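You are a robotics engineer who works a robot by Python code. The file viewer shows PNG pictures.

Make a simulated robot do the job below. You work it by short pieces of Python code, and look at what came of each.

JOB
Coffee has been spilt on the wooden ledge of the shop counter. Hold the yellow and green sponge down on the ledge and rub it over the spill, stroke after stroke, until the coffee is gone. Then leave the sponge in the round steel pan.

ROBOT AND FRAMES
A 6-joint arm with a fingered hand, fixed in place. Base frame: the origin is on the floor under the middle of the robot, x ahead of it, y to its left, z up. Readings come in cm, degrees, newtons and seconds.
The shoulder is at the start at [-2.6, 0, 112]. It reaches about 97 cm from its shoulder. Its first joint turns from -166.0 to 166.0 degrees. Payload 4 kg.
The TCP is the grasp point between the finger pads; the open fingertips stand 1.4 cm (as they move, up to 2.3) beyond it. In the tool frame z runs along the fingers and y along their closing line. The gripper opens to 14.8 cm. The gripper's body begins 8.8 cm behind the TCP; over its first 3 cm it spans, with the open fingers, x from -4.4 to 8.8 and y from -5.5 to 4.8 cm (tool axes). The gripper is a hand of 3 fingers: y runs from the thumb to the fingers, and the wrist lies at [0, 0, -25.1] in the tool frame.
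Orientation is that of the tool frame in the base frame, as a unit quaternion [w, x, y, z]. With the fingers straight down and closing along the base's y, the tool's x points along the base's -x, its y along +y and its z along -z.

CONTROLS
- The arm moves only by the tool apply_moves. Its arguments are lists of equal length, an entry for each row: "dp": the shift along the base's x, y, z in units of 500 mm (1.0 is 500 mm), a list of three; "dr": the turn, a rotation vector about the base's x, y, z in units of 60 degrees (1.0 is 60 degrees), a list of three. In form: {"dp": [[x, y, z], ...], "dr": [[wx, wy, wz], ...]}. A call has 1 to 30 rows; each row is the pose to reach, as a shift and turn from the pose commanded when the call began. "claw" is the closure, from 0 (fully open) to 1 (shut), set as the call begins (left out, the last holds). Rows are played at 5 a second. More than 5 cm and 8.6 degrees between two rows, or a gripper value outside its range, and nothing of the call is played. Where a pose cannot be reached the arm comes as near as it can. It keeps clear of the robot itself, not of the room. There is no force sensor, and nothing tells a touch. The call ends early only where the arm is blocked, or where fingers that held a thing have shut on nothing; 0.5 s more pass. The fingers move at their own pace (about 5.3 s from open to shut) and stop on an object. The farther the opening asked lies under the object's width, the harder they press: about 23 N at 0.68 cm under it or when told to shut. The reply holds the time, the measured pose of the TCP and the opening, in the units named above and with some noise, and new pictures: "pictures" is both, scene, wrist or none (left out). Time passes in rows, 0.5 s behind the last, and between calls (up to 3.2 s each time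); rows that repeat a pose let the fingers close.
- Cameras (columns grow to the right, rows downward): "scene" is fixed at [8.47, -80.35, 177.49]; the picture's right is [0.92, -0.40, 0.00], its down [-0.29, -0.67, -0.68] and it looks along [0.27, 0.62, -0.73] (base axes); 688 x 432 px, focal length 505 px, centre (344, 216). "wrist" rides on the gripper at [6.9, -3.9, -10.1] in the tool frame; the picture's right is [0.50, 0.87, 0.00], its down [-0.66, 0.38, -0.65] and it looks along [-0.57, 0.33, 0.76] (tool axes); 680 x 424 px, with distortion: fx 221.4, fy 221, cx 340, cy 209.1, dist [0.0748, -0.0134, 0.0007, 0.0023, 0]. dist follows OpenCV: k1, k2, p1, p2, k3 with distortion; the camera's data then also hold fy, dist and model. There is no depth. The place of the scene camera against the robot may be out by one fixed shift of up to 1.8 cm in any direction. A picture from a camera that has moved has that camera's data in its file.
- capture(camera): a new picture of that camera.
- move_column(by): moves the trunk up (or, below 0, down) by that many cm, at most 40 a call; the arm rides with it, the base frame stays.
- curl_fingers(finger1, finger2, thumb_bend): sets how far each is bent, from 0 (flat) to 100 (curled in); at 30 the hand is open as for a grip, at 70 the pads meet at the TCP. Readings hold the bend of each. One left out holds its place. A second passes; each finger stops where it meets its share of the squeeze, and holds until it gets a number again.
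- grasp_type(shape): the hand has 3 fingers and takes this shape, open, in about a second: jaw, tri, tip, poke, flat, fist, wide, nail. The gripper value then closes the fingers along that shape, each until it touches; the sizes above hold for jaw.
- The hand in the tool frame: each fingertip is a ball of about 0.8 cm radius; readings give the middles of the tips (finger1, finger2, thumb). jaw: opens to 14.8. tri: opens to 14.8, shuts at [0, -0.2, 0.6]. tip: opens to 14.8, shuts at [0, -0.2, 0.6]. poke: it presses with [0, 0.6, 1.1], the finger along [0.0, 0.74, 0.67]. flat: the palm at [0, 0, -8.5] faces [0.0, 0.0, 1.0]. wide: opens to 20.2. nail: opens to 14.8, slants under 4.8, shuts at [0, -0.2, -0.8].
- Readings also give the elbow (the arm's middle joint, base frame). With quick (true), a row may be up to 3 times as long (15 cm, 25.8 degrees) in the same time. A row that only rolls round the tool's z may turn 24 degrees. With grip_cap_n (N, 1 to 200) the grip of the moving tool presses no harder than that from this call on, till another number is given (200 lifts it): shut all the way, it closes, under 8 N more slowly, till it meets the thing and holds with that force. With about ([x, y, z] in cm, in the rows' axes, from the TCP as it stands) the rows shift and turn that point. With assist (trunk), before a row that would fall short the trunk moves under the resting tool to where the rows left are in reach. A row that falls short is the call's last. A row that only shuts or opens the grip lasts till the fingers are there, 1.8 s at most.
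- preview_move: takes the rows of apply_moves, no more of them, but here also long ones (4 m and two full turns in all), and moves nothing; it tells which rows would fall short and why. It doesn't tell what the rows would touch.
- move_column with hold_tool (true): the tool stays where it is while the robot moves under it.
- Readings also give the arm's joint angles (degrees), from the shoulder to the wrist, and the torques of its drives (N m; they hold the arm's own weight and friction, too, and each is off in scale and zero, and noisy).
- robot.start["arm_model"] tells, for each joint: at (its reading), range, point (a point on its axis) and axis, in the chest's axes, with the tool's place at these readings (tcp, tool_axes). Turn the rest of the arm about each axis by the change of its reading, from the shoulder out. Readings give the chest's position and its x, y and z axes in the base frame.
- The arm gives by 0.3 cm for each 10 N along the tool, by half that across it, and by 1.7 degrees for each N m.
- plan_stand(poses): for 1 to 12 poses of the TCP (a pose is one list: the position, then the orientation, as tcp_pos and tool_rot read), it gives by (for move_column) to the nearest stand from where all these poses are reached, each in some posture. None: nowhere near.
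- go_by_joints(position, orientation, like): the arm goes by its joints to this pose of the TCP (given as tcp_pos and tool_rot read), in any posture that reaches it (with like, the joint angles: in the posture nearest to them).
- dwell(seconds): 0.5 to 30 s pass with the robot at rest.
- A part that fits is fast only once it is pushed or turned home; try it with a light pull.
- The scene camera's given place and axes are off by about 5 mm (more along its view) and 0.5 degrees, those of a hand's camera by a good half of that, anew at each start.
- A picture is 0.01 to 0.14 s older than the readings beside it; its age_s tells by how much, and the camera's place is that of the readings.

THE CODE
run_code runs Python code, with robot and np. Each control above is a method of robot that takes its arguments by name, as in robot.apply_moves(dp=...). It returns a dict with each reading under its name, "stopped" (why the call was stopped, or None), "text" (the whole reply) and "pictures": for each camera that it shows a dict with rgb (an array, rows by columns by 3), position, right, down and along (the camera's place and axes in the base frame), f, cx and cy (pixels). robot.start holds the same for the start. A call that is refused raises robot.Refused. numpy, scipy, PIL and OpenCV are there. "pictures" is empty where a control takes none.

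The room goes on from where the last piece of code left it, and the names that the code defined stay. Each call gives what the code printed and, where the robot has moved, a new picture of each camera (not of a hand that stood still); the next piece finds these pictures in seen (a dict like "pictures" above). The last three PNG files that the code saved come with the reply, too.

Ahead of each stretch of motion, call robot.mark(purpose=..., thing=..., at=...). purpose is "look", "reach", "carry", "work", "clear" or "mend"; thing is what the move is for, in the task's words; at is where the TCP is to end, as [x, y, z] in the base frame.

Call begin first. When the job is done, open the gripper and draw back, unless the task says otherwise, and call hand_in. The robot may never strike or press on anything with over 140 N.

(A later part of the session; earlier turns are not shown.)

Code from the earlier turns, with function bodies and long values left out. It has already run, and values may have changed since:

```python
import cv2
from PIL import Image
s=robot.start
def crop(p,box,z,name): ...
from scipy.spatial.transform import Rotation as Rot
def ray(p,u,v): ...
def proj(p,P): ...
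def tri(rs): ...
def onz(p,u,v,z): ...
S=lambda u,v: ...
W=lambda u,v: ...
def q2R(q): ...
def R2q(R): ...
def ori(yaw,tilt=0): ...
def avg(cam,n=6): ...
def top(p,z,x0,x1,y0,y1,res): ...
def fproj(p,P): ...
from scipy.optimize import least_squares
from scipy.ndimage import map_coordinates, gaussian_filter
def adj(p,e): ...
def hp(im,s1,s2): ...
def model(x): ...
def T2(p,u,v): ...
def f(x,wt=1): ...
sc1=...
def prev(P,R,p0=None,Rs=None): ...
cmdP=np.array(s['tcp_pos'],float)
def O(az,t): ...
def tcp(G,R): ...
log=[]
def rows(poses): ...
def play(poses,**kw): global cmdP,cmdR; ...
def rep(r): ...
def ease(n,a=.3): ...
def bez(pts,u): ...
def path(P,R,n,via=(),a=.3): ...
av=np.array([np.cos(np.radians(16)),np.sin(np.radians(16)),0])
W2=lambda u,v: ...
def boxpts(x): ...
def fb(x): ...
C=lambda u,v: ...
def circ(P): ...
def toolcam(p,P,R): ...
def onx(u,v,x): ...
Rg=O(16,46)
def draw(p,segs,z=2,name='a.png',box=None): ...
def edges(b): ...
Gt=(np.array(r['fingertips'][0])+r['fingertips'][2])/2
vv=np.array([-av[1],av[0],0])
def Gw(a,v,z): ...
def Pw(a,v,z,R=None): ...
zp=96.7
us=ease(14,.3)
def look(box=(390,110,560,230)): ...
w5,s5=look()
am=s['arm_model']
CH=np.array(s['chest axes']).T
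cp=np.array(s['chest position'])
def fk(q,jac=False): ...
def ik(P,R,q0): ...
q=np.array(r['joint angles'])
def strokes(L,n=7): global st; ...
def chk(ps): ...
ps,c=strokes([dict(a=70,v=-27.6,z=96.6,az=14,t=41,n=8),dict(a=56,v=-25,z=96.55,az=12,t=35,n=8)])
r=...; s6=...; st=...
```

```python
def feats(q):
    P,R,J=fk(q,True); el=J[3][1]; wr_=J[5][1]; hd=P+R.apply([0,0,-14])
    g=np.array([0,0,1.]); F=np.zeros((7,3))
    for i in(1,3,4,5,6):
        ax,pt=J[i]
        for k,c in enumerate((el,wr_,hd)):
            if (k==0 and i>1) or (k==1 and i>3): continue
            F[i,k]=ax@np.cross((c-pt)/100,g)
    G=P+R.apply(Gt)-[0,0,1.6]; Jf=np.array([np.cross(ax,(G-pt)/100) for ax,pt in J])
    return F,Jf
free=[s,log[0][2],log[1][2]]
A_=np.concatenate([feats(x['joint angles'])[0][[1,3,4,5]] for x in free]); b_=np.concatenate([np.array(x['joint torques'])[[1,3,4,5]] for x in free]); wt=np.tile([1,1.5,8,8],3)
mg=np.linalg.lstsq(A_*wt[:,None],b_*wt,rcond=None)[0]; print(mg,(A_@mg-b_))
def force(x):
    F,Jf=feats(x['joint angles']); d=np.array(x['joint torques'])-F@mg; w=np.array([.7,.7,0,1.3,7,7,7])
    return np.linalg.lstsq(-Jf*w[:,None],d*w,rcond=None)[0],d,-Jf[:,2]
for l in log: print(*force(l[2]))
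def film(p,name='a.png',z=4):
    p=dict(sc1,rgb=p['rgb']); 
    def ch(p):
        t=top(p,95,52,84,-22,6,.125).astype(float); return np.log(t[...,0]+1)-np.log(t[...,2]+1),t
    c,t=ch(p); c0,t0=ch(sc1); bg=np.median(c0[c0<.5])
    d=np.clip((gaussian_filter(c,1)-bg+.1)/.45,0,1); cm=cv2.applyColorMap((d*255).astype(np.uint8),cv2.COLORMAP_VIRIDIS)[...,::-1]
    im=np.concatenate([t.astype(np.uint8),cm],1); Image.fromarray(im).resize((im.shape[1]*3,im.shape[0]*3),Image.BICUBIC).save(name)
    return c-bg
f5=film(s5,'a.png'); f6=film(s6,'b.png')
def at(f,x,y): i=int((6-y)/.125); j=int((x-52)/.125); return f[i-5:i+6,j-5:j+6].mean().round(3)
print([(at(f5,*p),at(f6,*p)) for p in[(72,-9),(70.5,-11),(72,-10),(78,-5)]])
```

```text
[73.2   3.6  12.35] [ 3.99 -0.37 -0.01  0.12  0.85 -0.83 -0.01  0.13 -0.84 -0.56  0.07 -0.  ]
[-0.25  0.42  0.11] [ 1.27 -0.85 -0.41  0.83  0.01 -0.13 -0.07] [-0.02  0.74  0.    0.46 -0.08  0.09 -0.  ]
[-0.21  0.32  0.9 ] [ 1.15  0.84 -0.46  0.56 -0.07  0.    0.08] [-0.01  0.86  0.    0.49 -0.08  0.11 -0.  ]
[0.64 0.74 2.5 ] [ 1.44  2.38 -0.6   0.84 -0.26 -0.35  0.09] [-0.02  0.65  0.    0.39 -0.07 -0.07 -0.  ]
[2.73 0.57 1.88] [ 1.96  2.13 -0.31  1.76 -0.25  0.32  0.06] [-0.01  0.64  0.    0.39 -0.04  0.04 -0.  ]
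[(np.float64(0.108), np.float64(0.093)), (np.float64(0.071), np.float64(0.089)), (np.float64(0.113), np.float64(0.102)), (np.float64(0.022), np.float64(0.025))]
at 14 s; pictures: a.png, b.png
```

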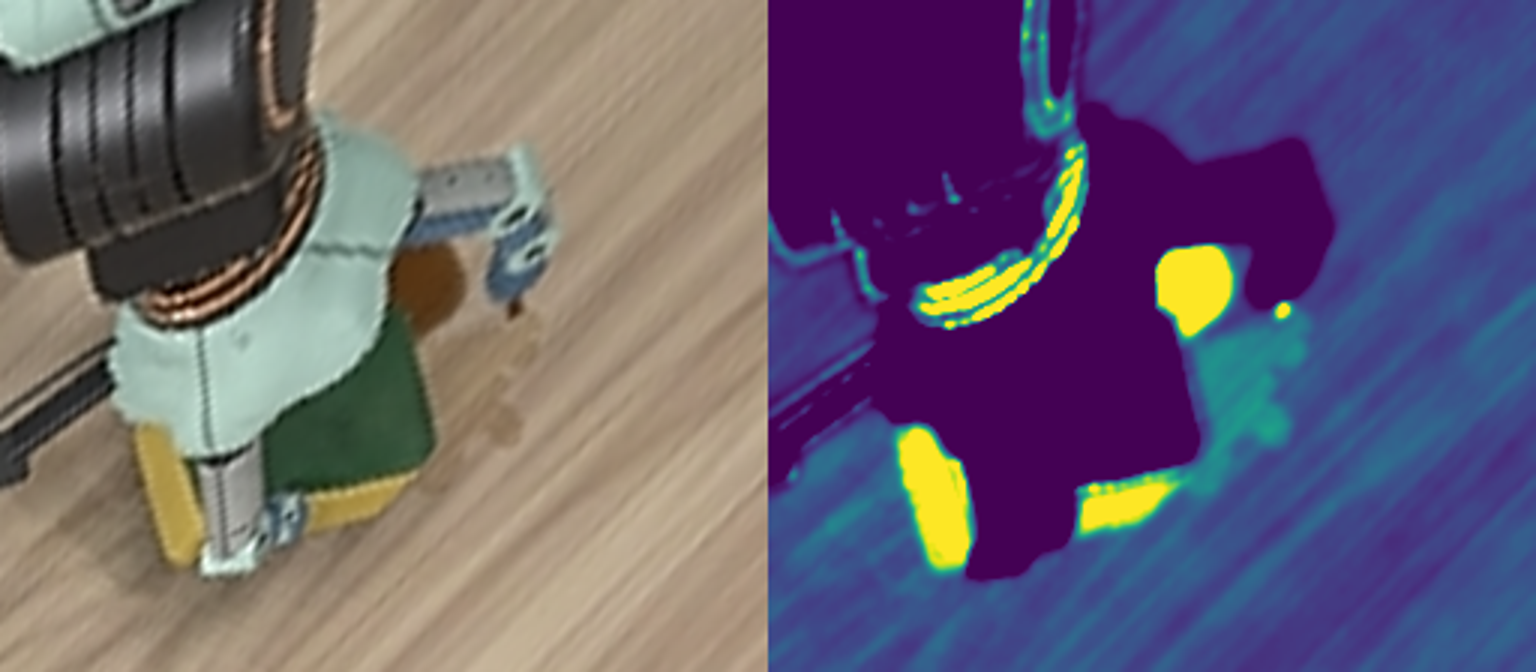

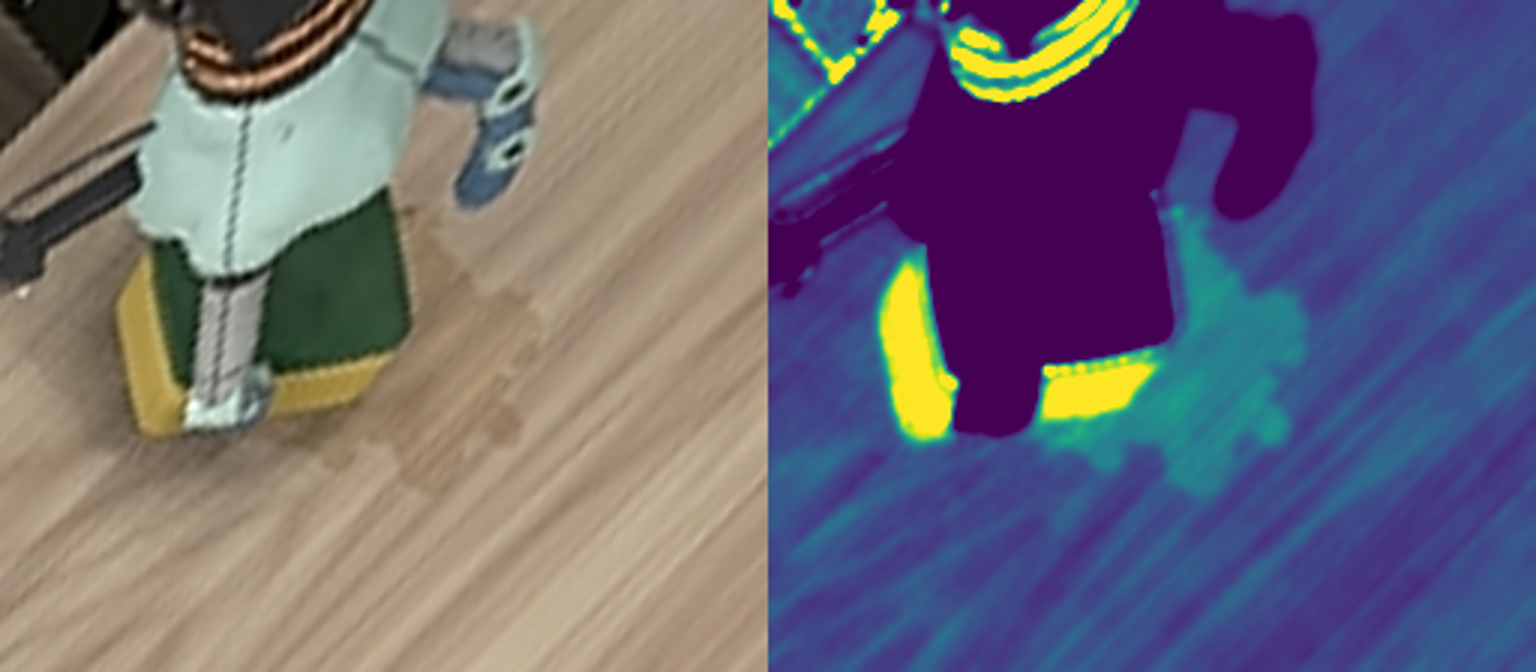

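```python
ps,c=strokes([dict(a=68,v=-21.7,z=96.2,az=14,t=34),dict(a=55.5,v=-24.7,az=16,t=31),dict(a=70.5,v=-27.7),dict(a=55.5,v=-30.5,t=29)])
if chk(ps):
    robot.mark(purpose='work',thing='rub the sponge over the coffee spill',at=ps[-1][0].round(1).tolist())
    r=play(ps); st=c; w7,s7=look(); f7=film(s7,'c.png'); print(*force(r))
    print([(at(f6,*p),at(f7,*p)) for p in[(72,-9),(70.5,-11),(72,-10),(70,-7),(78,-5)]])
```

```text
qmin [   5.11   27.05   -0.     51.58   20.71   18.12 -128.75] qmax [ 18.14  51.35   0.   100.76  51.68  43.19 -96.9 ] step [1.9  4.59 0.   9.16 6.71 3.61 7.67]
every row is in reach
fingertips at the last pose, as now bent (base frame): [[61.0, -10.8, 96.4], [68.7, -12.1, 100.2], [62.7, -17.1, 96.3]]
t 20.0 stopped None tcp [62.95, -13.89, 97.6] err [-0.06 -0.11 -0.04] rot err [-0.04 -0.08  0.22]
  q [18.2, 32.7, 0.0, 88.2, 36.1, 31.8, -121.5] tau [1.81, -25.03, -0.31, -3.36, -0.23, 0.07, 0.0] chest [-5.59, 0.02, 112.35]
  w 4.95 bend [54.0, 40.0, 56.0] tips [[3.02, 2.16, 0.58], [-5.54, 3.15, 0.62], [-0.04, -3.49, 0.56]]
[1.91 1.18 4.66] [ 1.81  4.33 -0.31  1.88 -0.54  0.39 -0.  ] [-0.02  0.65  0.    0.38 -0.05  0.05 -0.  ]
[(np.float64(0.093), np.float64(-0.14)), (np.float64(0.089), np.float64(0.025)), (np.float64(0.102), np.float64(0.07)), (np.float64(0.111), np.float64(-0.375)), (np.float64(0.025), np.float64(0.023))]
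at 20 s; pictures: scene, wrist, a.png, b.png, c.png
```

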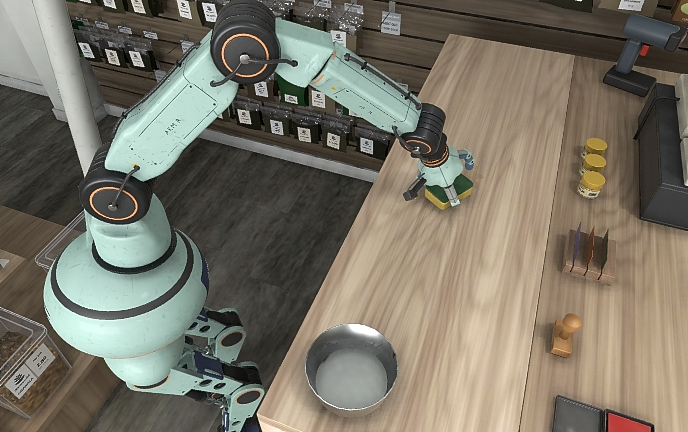

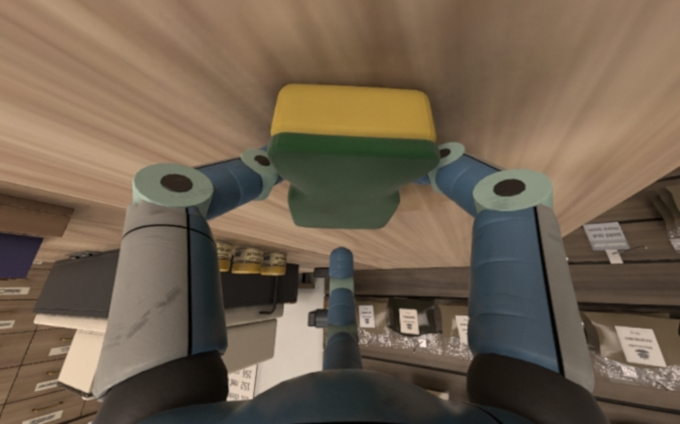

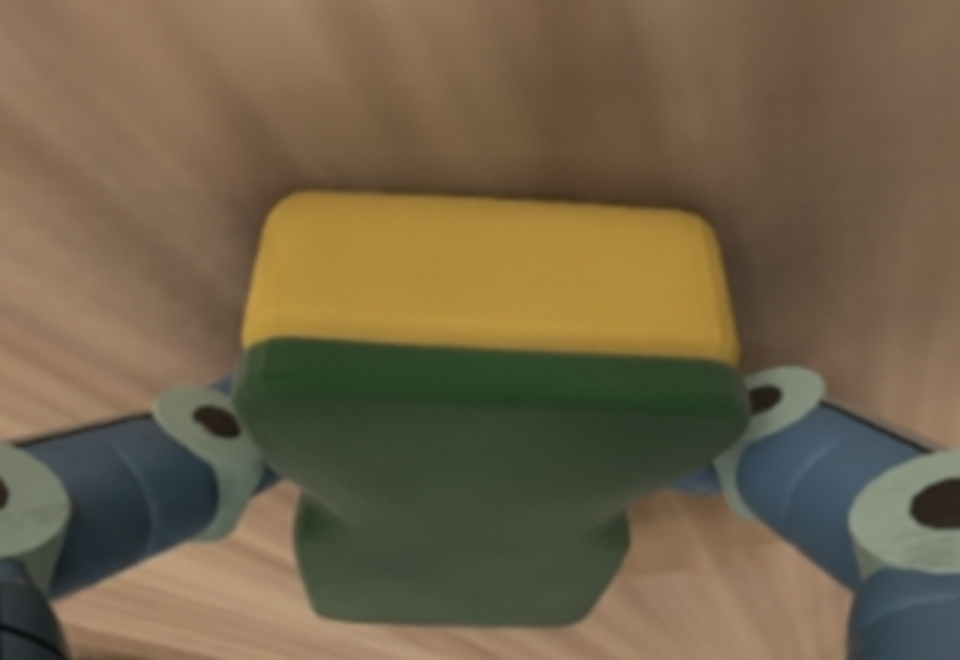

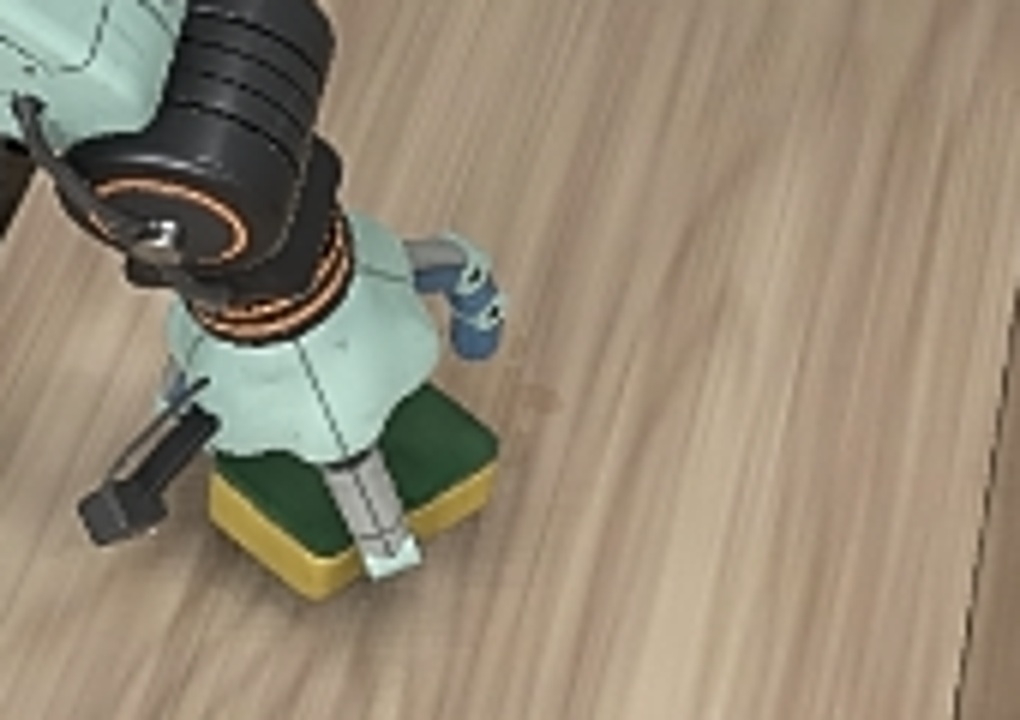

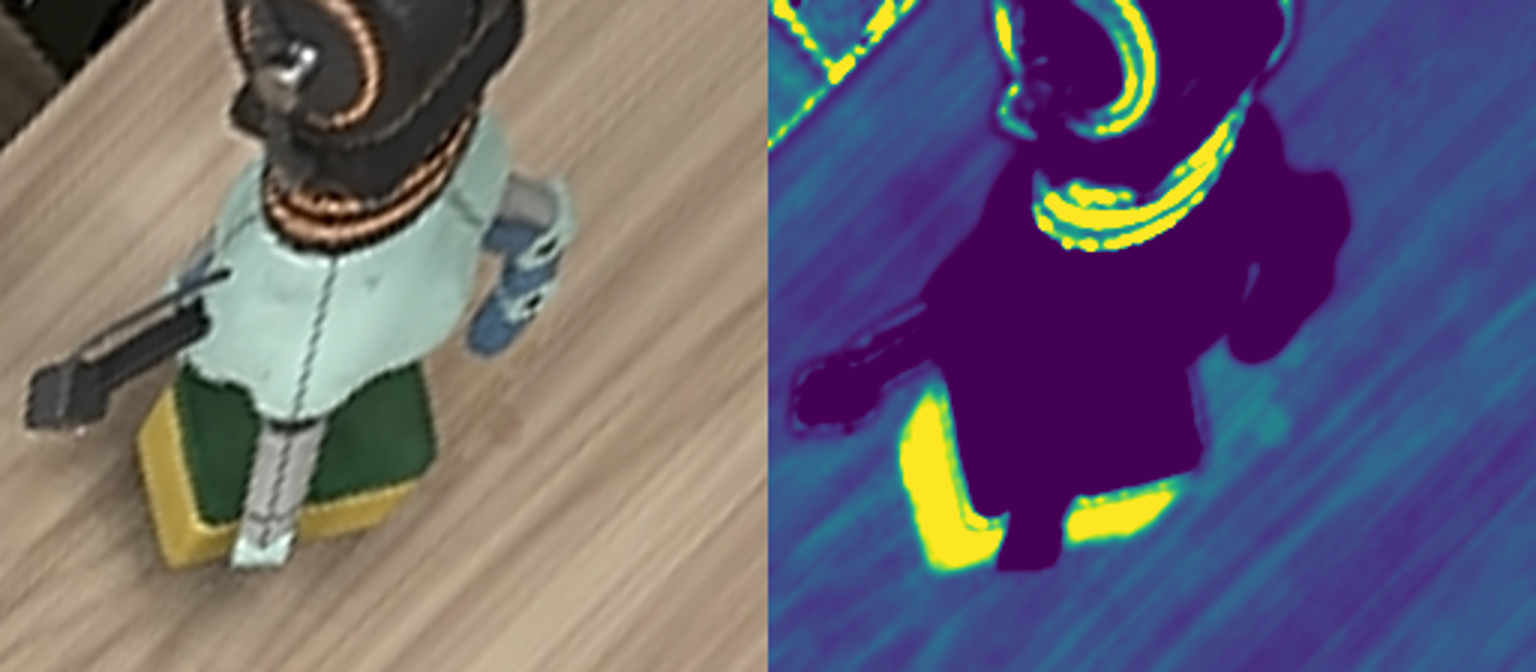

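```python
ps,c=strokes([dict(a=71,v=-30.0,z=96.15,t=30),dict(a=54.5,v=-27.5),dict(a=70.5,v=-25),dict(a=55.5,v=-22.3)])
if chk(ps):
    robot.mark(purpose='work',thing='rub the sponge over the coffee spill',at=ps[-1][0].round(1).tolist())
    r=play(ps); st=c; w8,s8=look(); f8=film(s8,'c.png'); print(*force(r))
    print([(at(f6,*p),at(f8,*p)) for p in[(72,-9),(70.5,-11),(72,-10),(70,-7),(78,-5)]])
```

```text
qmin [   5.84   27.13   -0.     42.71   18.55   23.4  -124.33] qmax [ 17.48  55.66   0.    98.83  40.21  48.02 -93.63] step [ 1.96  5.38  0.   10.73  4.95  4.8   6.64]
every row is in reach
fingertips at the last pose, as now bent (base frame): [[58.9, -2.9, 96.4], [66.3, -4.2, 100.3], [60.4, -9.1, 96.3]]
t 26.1 stopped None tcp [60.78, -5.89, 97.63] err [0.06 0.01 0.02] rot err [-0.09 -0.28 -0.32]
  q [10.5, 27.0, 0.0, 99.1, 38.4, 22.9, -118.5] tau [1.77, -23.79, -0.41, -2.92, -0.15, 0.12, 0.12] chest [-5.58, 0.01, 112.35]
  w 4.97 bend [54.0, 40.0, 56.0] tips [[3.04, 2.1, 0.59], [-5.54, 3.15, 0.62], [0.01, -3.54, 0.52]]
[2.53 1.1  3.4 ] [ 1.77  3.04 -0.41  2.09 -0.38  0.48  0.12] [-0.01  0.62  0.    0.38 -0.04  0.06 -0.  ]
[(np.float64(0.093), np.float64(0.03)), (np.float64(0.089), np.float64(0.029)), (np.float64(0.102), np.float64(0.038)), (np.float64(0.111), np.float64(0.055)), (np.float64(0.025), np.float64(0.024))]
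at 26 s; pictures: scene, wrist, a.png, b.png, c.png
```

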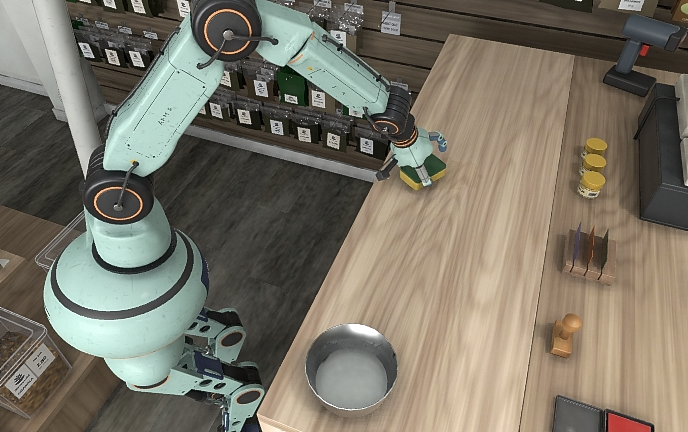

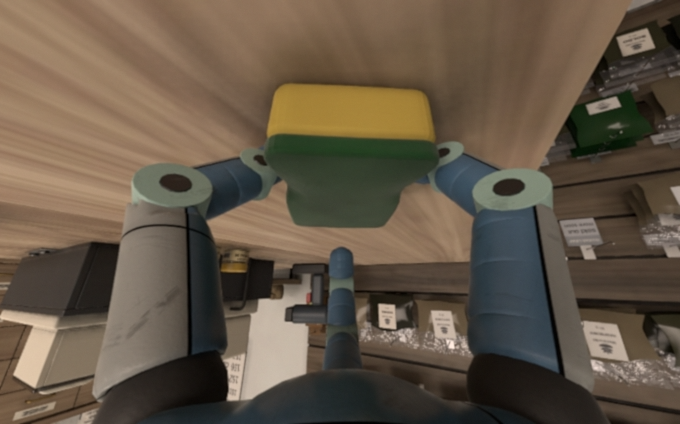

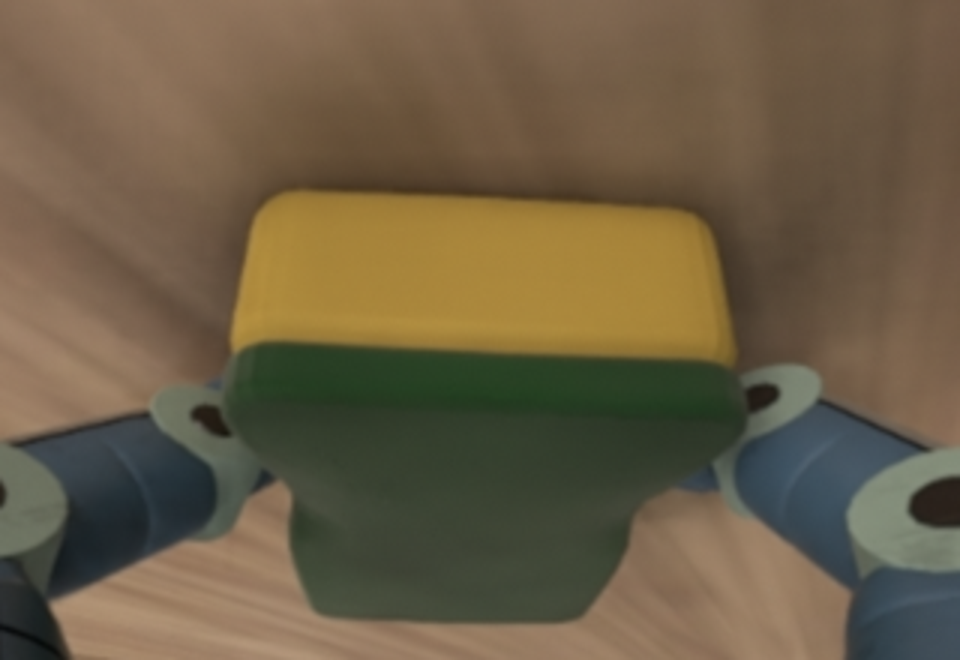

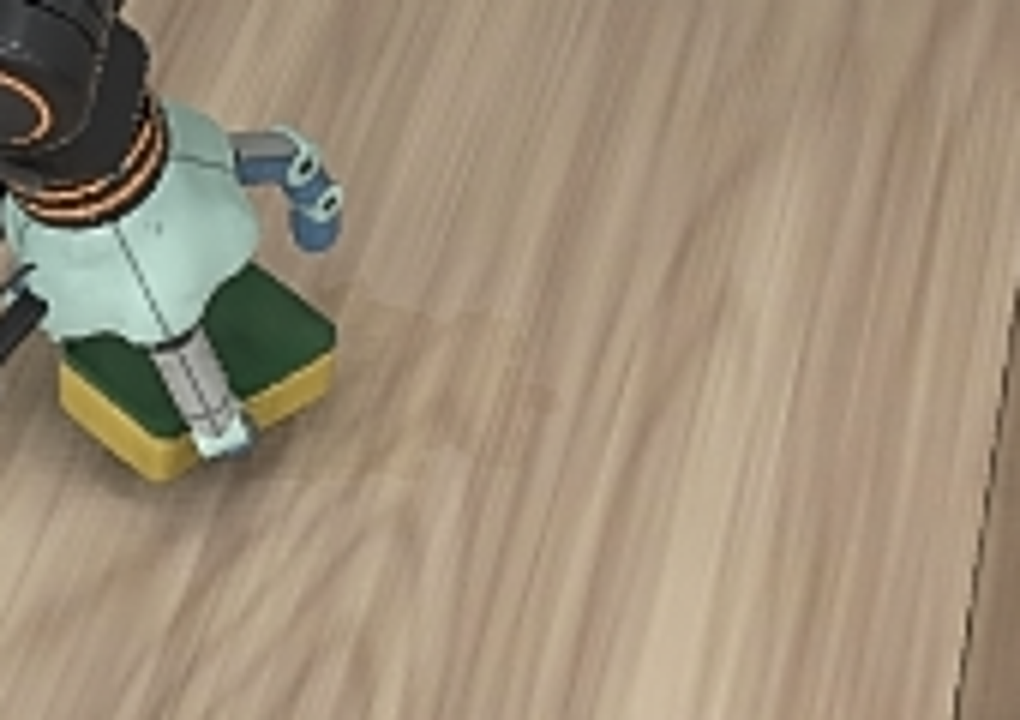

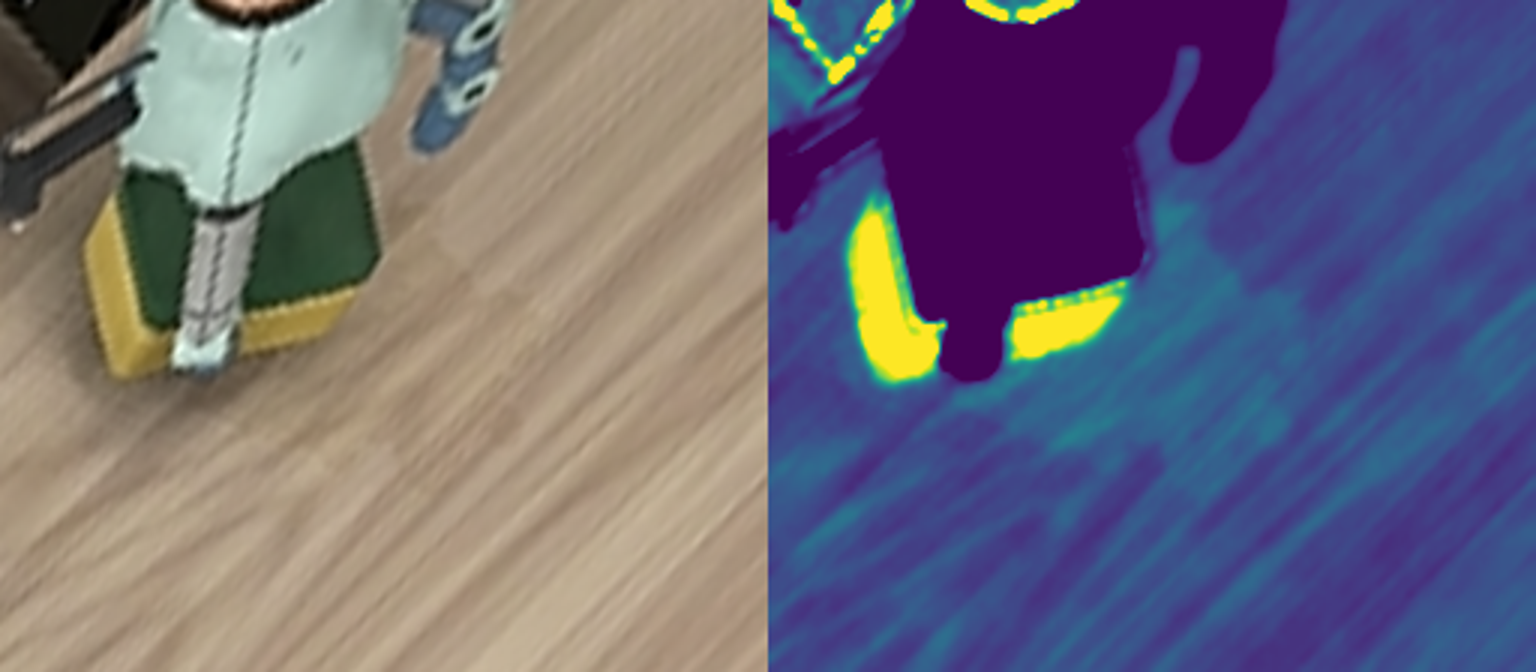

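```python
robot.mark(purpose='work',thing='rub the sponge over the coffee spill',at=Pw(55.5,-21.5,96.1,O(16,28)).round(1).tolist())
for L in ([dict(a=68,v=-21.3,z=96.1),dict(a=54.5,v=-23.8),dict(a=71,v=-26.3),dict(a=54,v=-28.8)],
          [dict(a=70.5,v=-30.7),dict(a=54,v=-27.7),dict(a=70.5,v=-24.6),dict(a=55.5,v=-21.5,t=28)]):
    ps,c=strokes(L)
    if not chk(ps): break
    r=play(ps); st=c; print(*force(r))
    if r['stopped']: break
w9,s9=look(); f9=film(s9,'c.png')
print([(at(f8,*p),at(f9,*p)) for p in[(72,-9),(70.5,-11),(72,-10),(70,-7),(78,-5)]])
```

```text
qmin [   4.64   26.99   -0.     50.98   18.49   23.22 -126.05] qmax [ 17.75  51.55   0.    99.31  40.89  43.2  -93.98] step [ 1.76  5.19  0.   10.4   4.88  4.11  6.76]
every row is in reach
fingertips at the last pose, as now bent (base frame): [[59.2, -9.6, 96.3], [66.7, -10.9, 100.3], [60.8, -15.9, 96.2]]
t 32.0 stopped None tcp [61.07, -12.46, 97.62] err [-0.    0.11  0.06] rot err [ 0.01 -0.2  -0.17]
  q [17.7, 29.7, 0.0, 94.5, 41.1, 28.2, -126.0] tau [1.99, -24.52, -0.33, -3.47, -0.11, -0.09, 0.01] chest [-5.6, 0.01, 112.35]
  w 5.0 bend [54.0, 40.0, 56.0] tips [[3.04, 2.21, 0.56], [-5.54, 3.15, 0.62], [0.01, -3.54, 0.52]]
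[1.4  1.16 3.94] [ 1.99  3.44 -0.33  1.62 -0.41  0.19  0.01] [-0.02  0.63  0.    0.38 -0.05  0.05 -0.  ]
qmin [   5.11   27.27   -0.     43.52   18.05   24.69 -125.59] qmax [ 18.22  55.32   0.    97.84  41.06  47.82 -92.72] step [ 2.2   5.36  0.   10.77  5.24  4.81  7.01]
every row is in reach
fingertips at the last pose, as now bent (base frame): [[58.7, -2.1, 96.3], [66.3, -3.4, 100.0], [60.2, -8.4, 96.2]]
t 38.0 stopped None tcp [60.46, -5.1, 97.56] err [-0.09  0.02  0.04] rot err [ 0.2  -0.17 -0.18]
  q [9.4, 27.1, 0.0, 98.1, 32.5, 24.4, -112.0] tau [1.07, -24.26, -0.34, -3.35, -0.03, 0.08, 0.06] chest [-5.59, 0.01, 112.35]
  w 4.95 bend [54.0, 40.0, 55.0] tips [[3.0, 2.07, 0.62], [-5.54, 3.15, 0.62], [0.01, -3.54, 0.52]]
[1.63 0.47 3.17] [ 1.07  2.64 -0.34  1.68 -0.24  0.48  0.06] [-0.01  0.62  0.    0.37 -0.04  0.06 -0.  ]
[(np.float64(0.03), np.float64(-0.004)), (np.float64(0.029), np.float64(-0.007)), (np.float64(0.038), np.float64(0.005)), (np.float64(0.055), np.float64(0.015)), (np.float64(0.024), np.float64(0.026))]
at 38 s; pictures: scene, wrist, a.png, b.png, c.png
```

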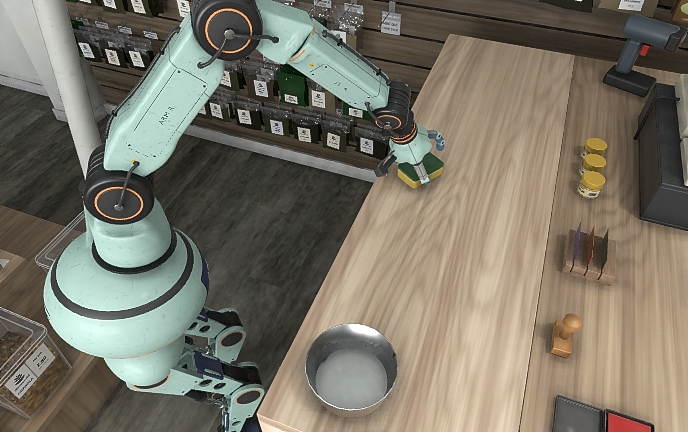

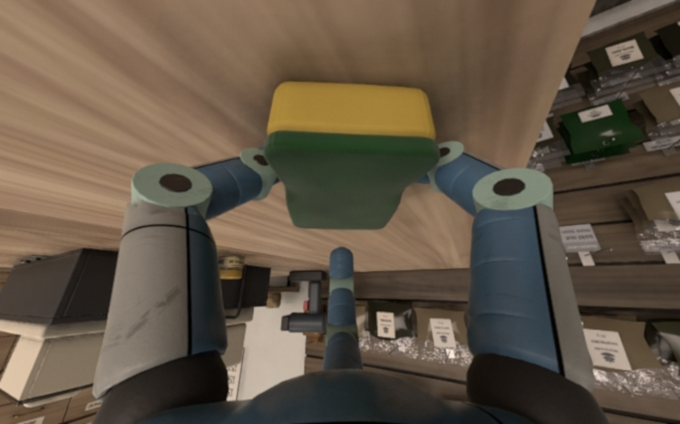

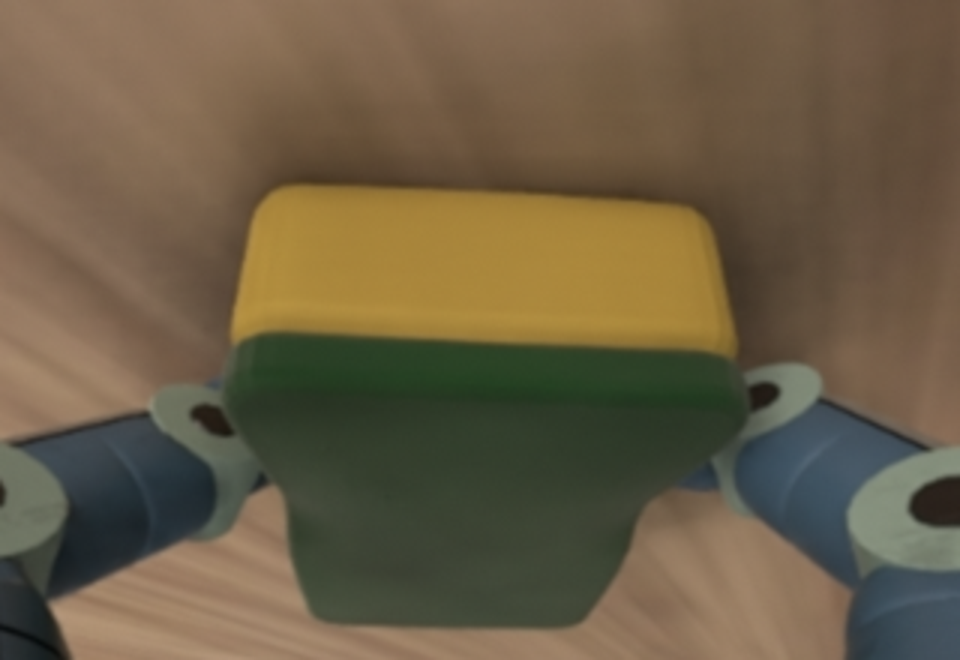

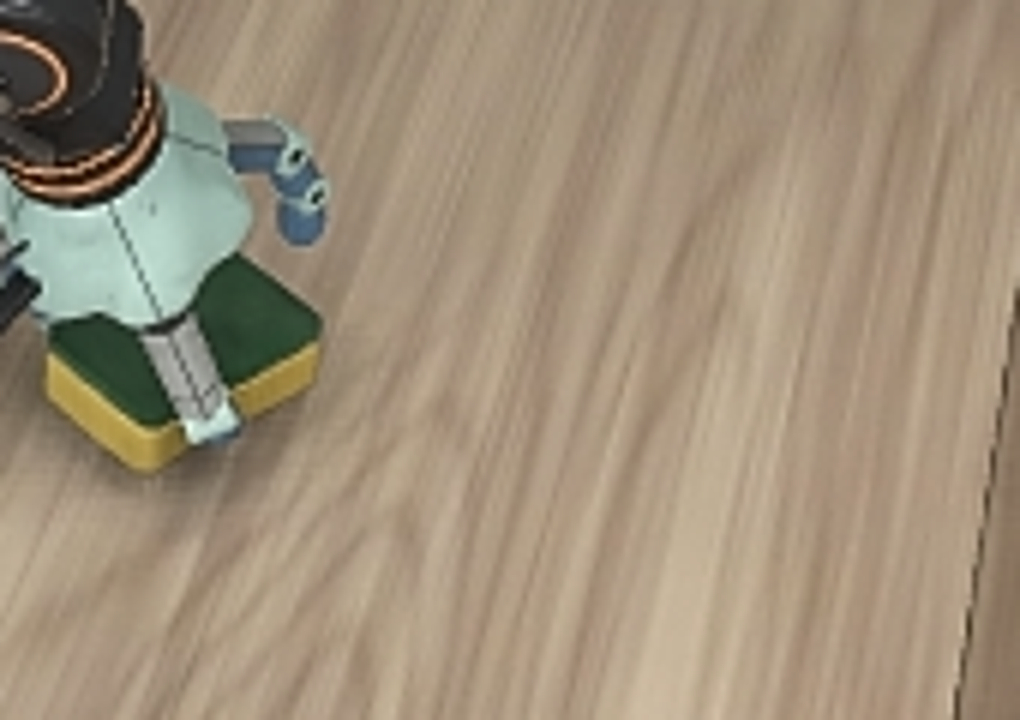

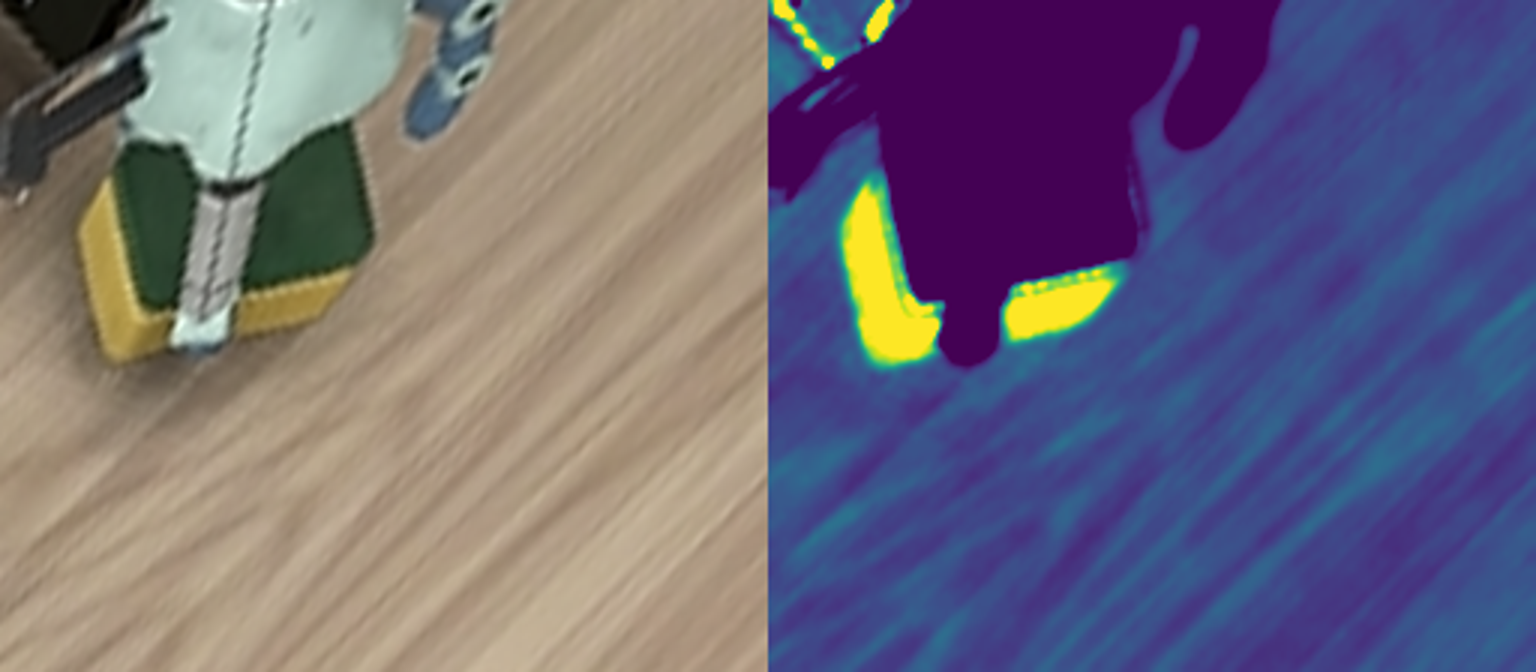

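```python
ps,c=strokes([dict(a=66.5,v=-20.8,z=96.05,t=27,n=6),dict(a=54.5,v=-22.3,t=24,az=14,n=6),dict(a=64.5,v=-23,t=23,az=12,n=6),dict(a=53,v=-27,t=18,az=8,n=7)])
if chk(ps):
    robot.mark(purpose='work',thing='rub the sponge over the coffee spill',at=ps[-1][0].round(1).tolist())
    r=play(ps); st=c; w10,s10=look(); f10=film(s10,'c.png'); print(*force(r))
```

```text
qmin [   4.29   27.73    0.     66.95   11.79   24.96 -109.24] qmax [ 13.1   42.43   0.    96.58  30.18  42.22 -85.15] step [1.99 3.8  0.   7.22 3.91 3.08 5.04]
every row is in reach
fingertips at the last pose, as now bent (base frame): [[58.2, -8.1, 96.2], [66.1, -10.3, 98.7], [58.9, -14.5, 96.1]]
t 43.3 stopped None tcp [59.96, -11.11, 97.28] err [0.05 0.14 0.06] rot err [-0.06 -0.25  0.14]
  q [13.0, 30.7, 0.0, 88.7, 13.5, 36.4, -90.5] tau [1.6, -25.31, -0.52, -3.78, -0.16, 0.1, 0.06] chest [-5.58, 0.01, 112.35]
  w 4.98 bend [54.0, 40.0, 56.0] tips [[2.97, 2.17, 0.62], [-5.54, 3.15, 0.62], [0.01, -3.54, 0.52]]
[1.42 0.91 3.59] [ 1.6   3.23 -0.52  1.38 -0.29  0.47  0.06] [-0.02  0.62  0.    0.36 -0.02  0.05 -0.  ]
at 43 s; pictures: scene, wrist, a.png, b.png, c.png
```

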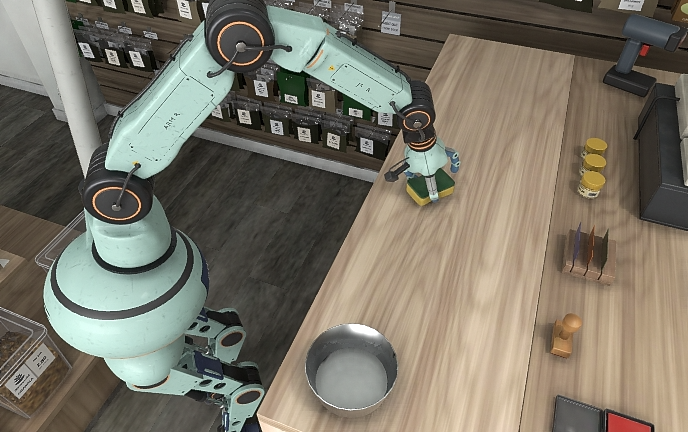

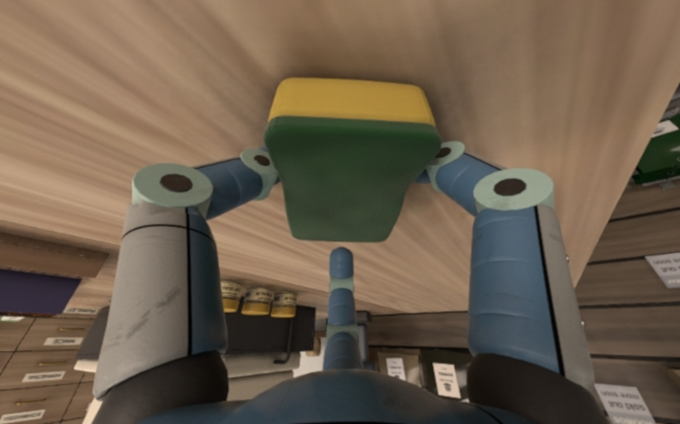

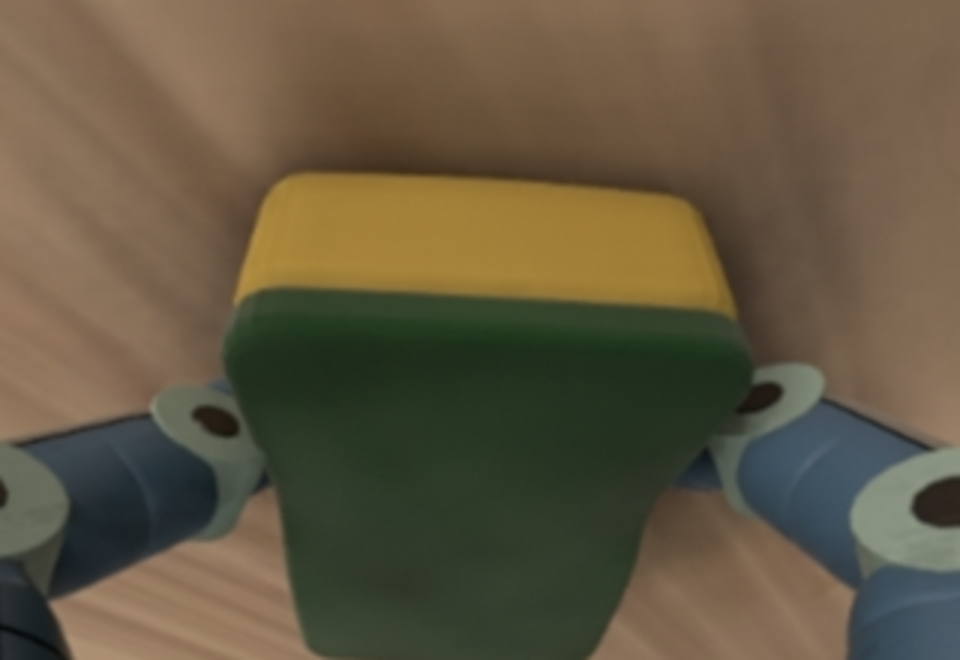

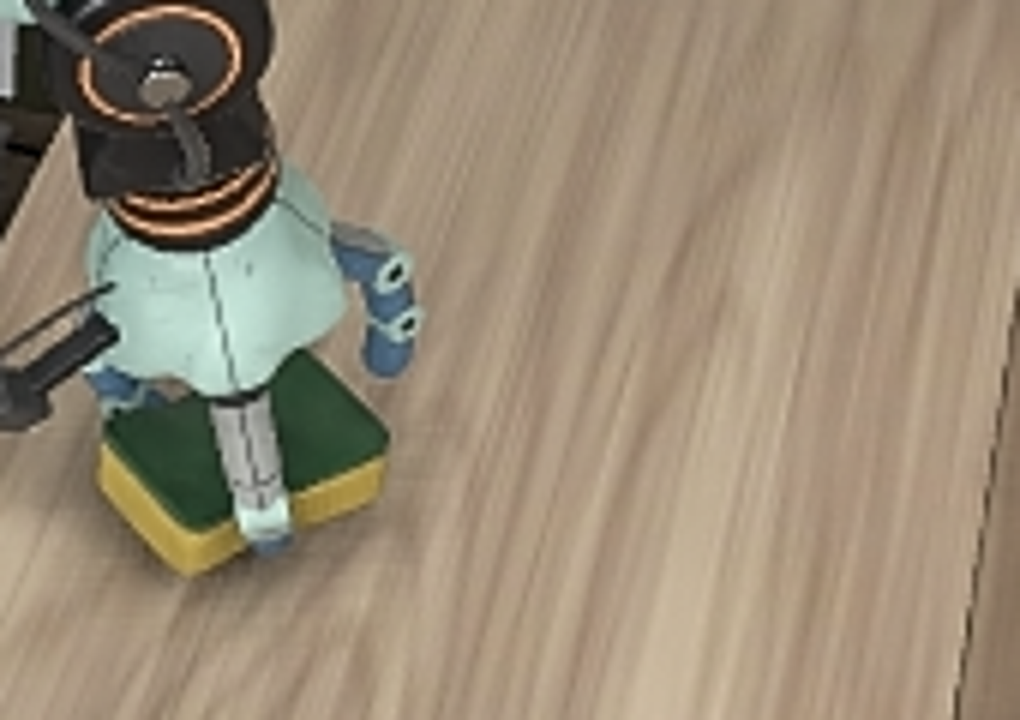

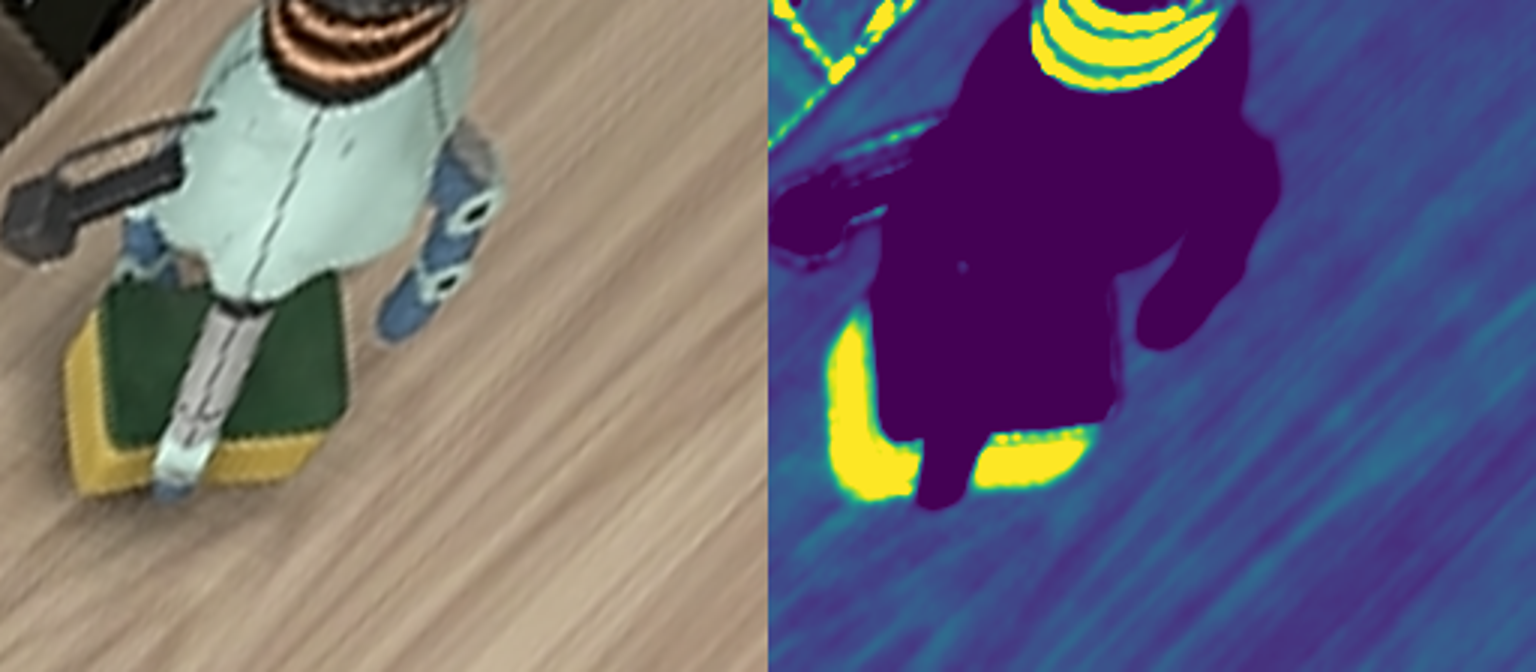

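```python
Rp=O(-40,18); Gp=np.array([24.0,-45.75,106.5]); Pp=tcp(Gp,Rp)
ps=path(Pp,Rp,20,via=[cmdP+[0,0,11],Pp+[12,13,4]],a=.3)
if chk(ps):
    robot.mark(purpose='carry',thing='sponge to the round steel pan',at=tcp([24,-45.75,96.7],Rp).round(1).tolist())
    r=play(ps); w11=avg('wrist',4); s11=avg('scene',10); f11=film(s11,'c.png'); print(*force(r))
    crop(s11,(390,110,560,230),6,'b.png'); crop(s11,(270,240,430,432),5,'a.png')
```

```text
qmin [ 13.02   9.06  -0.    88.27   9.1   37.   -97.79] qmax [ 65.74  30.72   0.   105.53  21.12  44.5  -77.33] step [5.75 2.99 0.   2.65 1.71 0.91 3.27]
every row is in reach
fingertips at the last pose, as now bent (base frame): [[26.4, -43.4, 106.7], [29.9, -50.8, 109.1], [22.0, -48.2, 106.6]]
t 47.5 stopped None tcp [25.1, -46.76, 107.88] err [0.01 0.05 0.21] rot err [-0.17 -0.18 -0.05]
  q [65.8, 15.1, 0.0, 102.7, 21.2, 43.9, -98.0] tau [1.91, -20.9, -0.52, -4.92, 0.12, -0.52, 0.08] chest [-5.58, -0.01, 112.35]
  w 5.02 bend [54.0, 40.0, 55.0] tips [[3.17, 2.12, 0.74], [-5.54, 3.15, 0.62], [0.01, -3.7, 0.68]]
[ 0.56  0.45 -1.05] [ 1.91 -1.9  -0.52  0.46 -0.06 -0.18  0.08] [-0.06  0.52  0.    0.37 -0.03  0.05 -0.  ]
at 48 s; pictures: scene, wrist, c.png, b.png, a.png
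```

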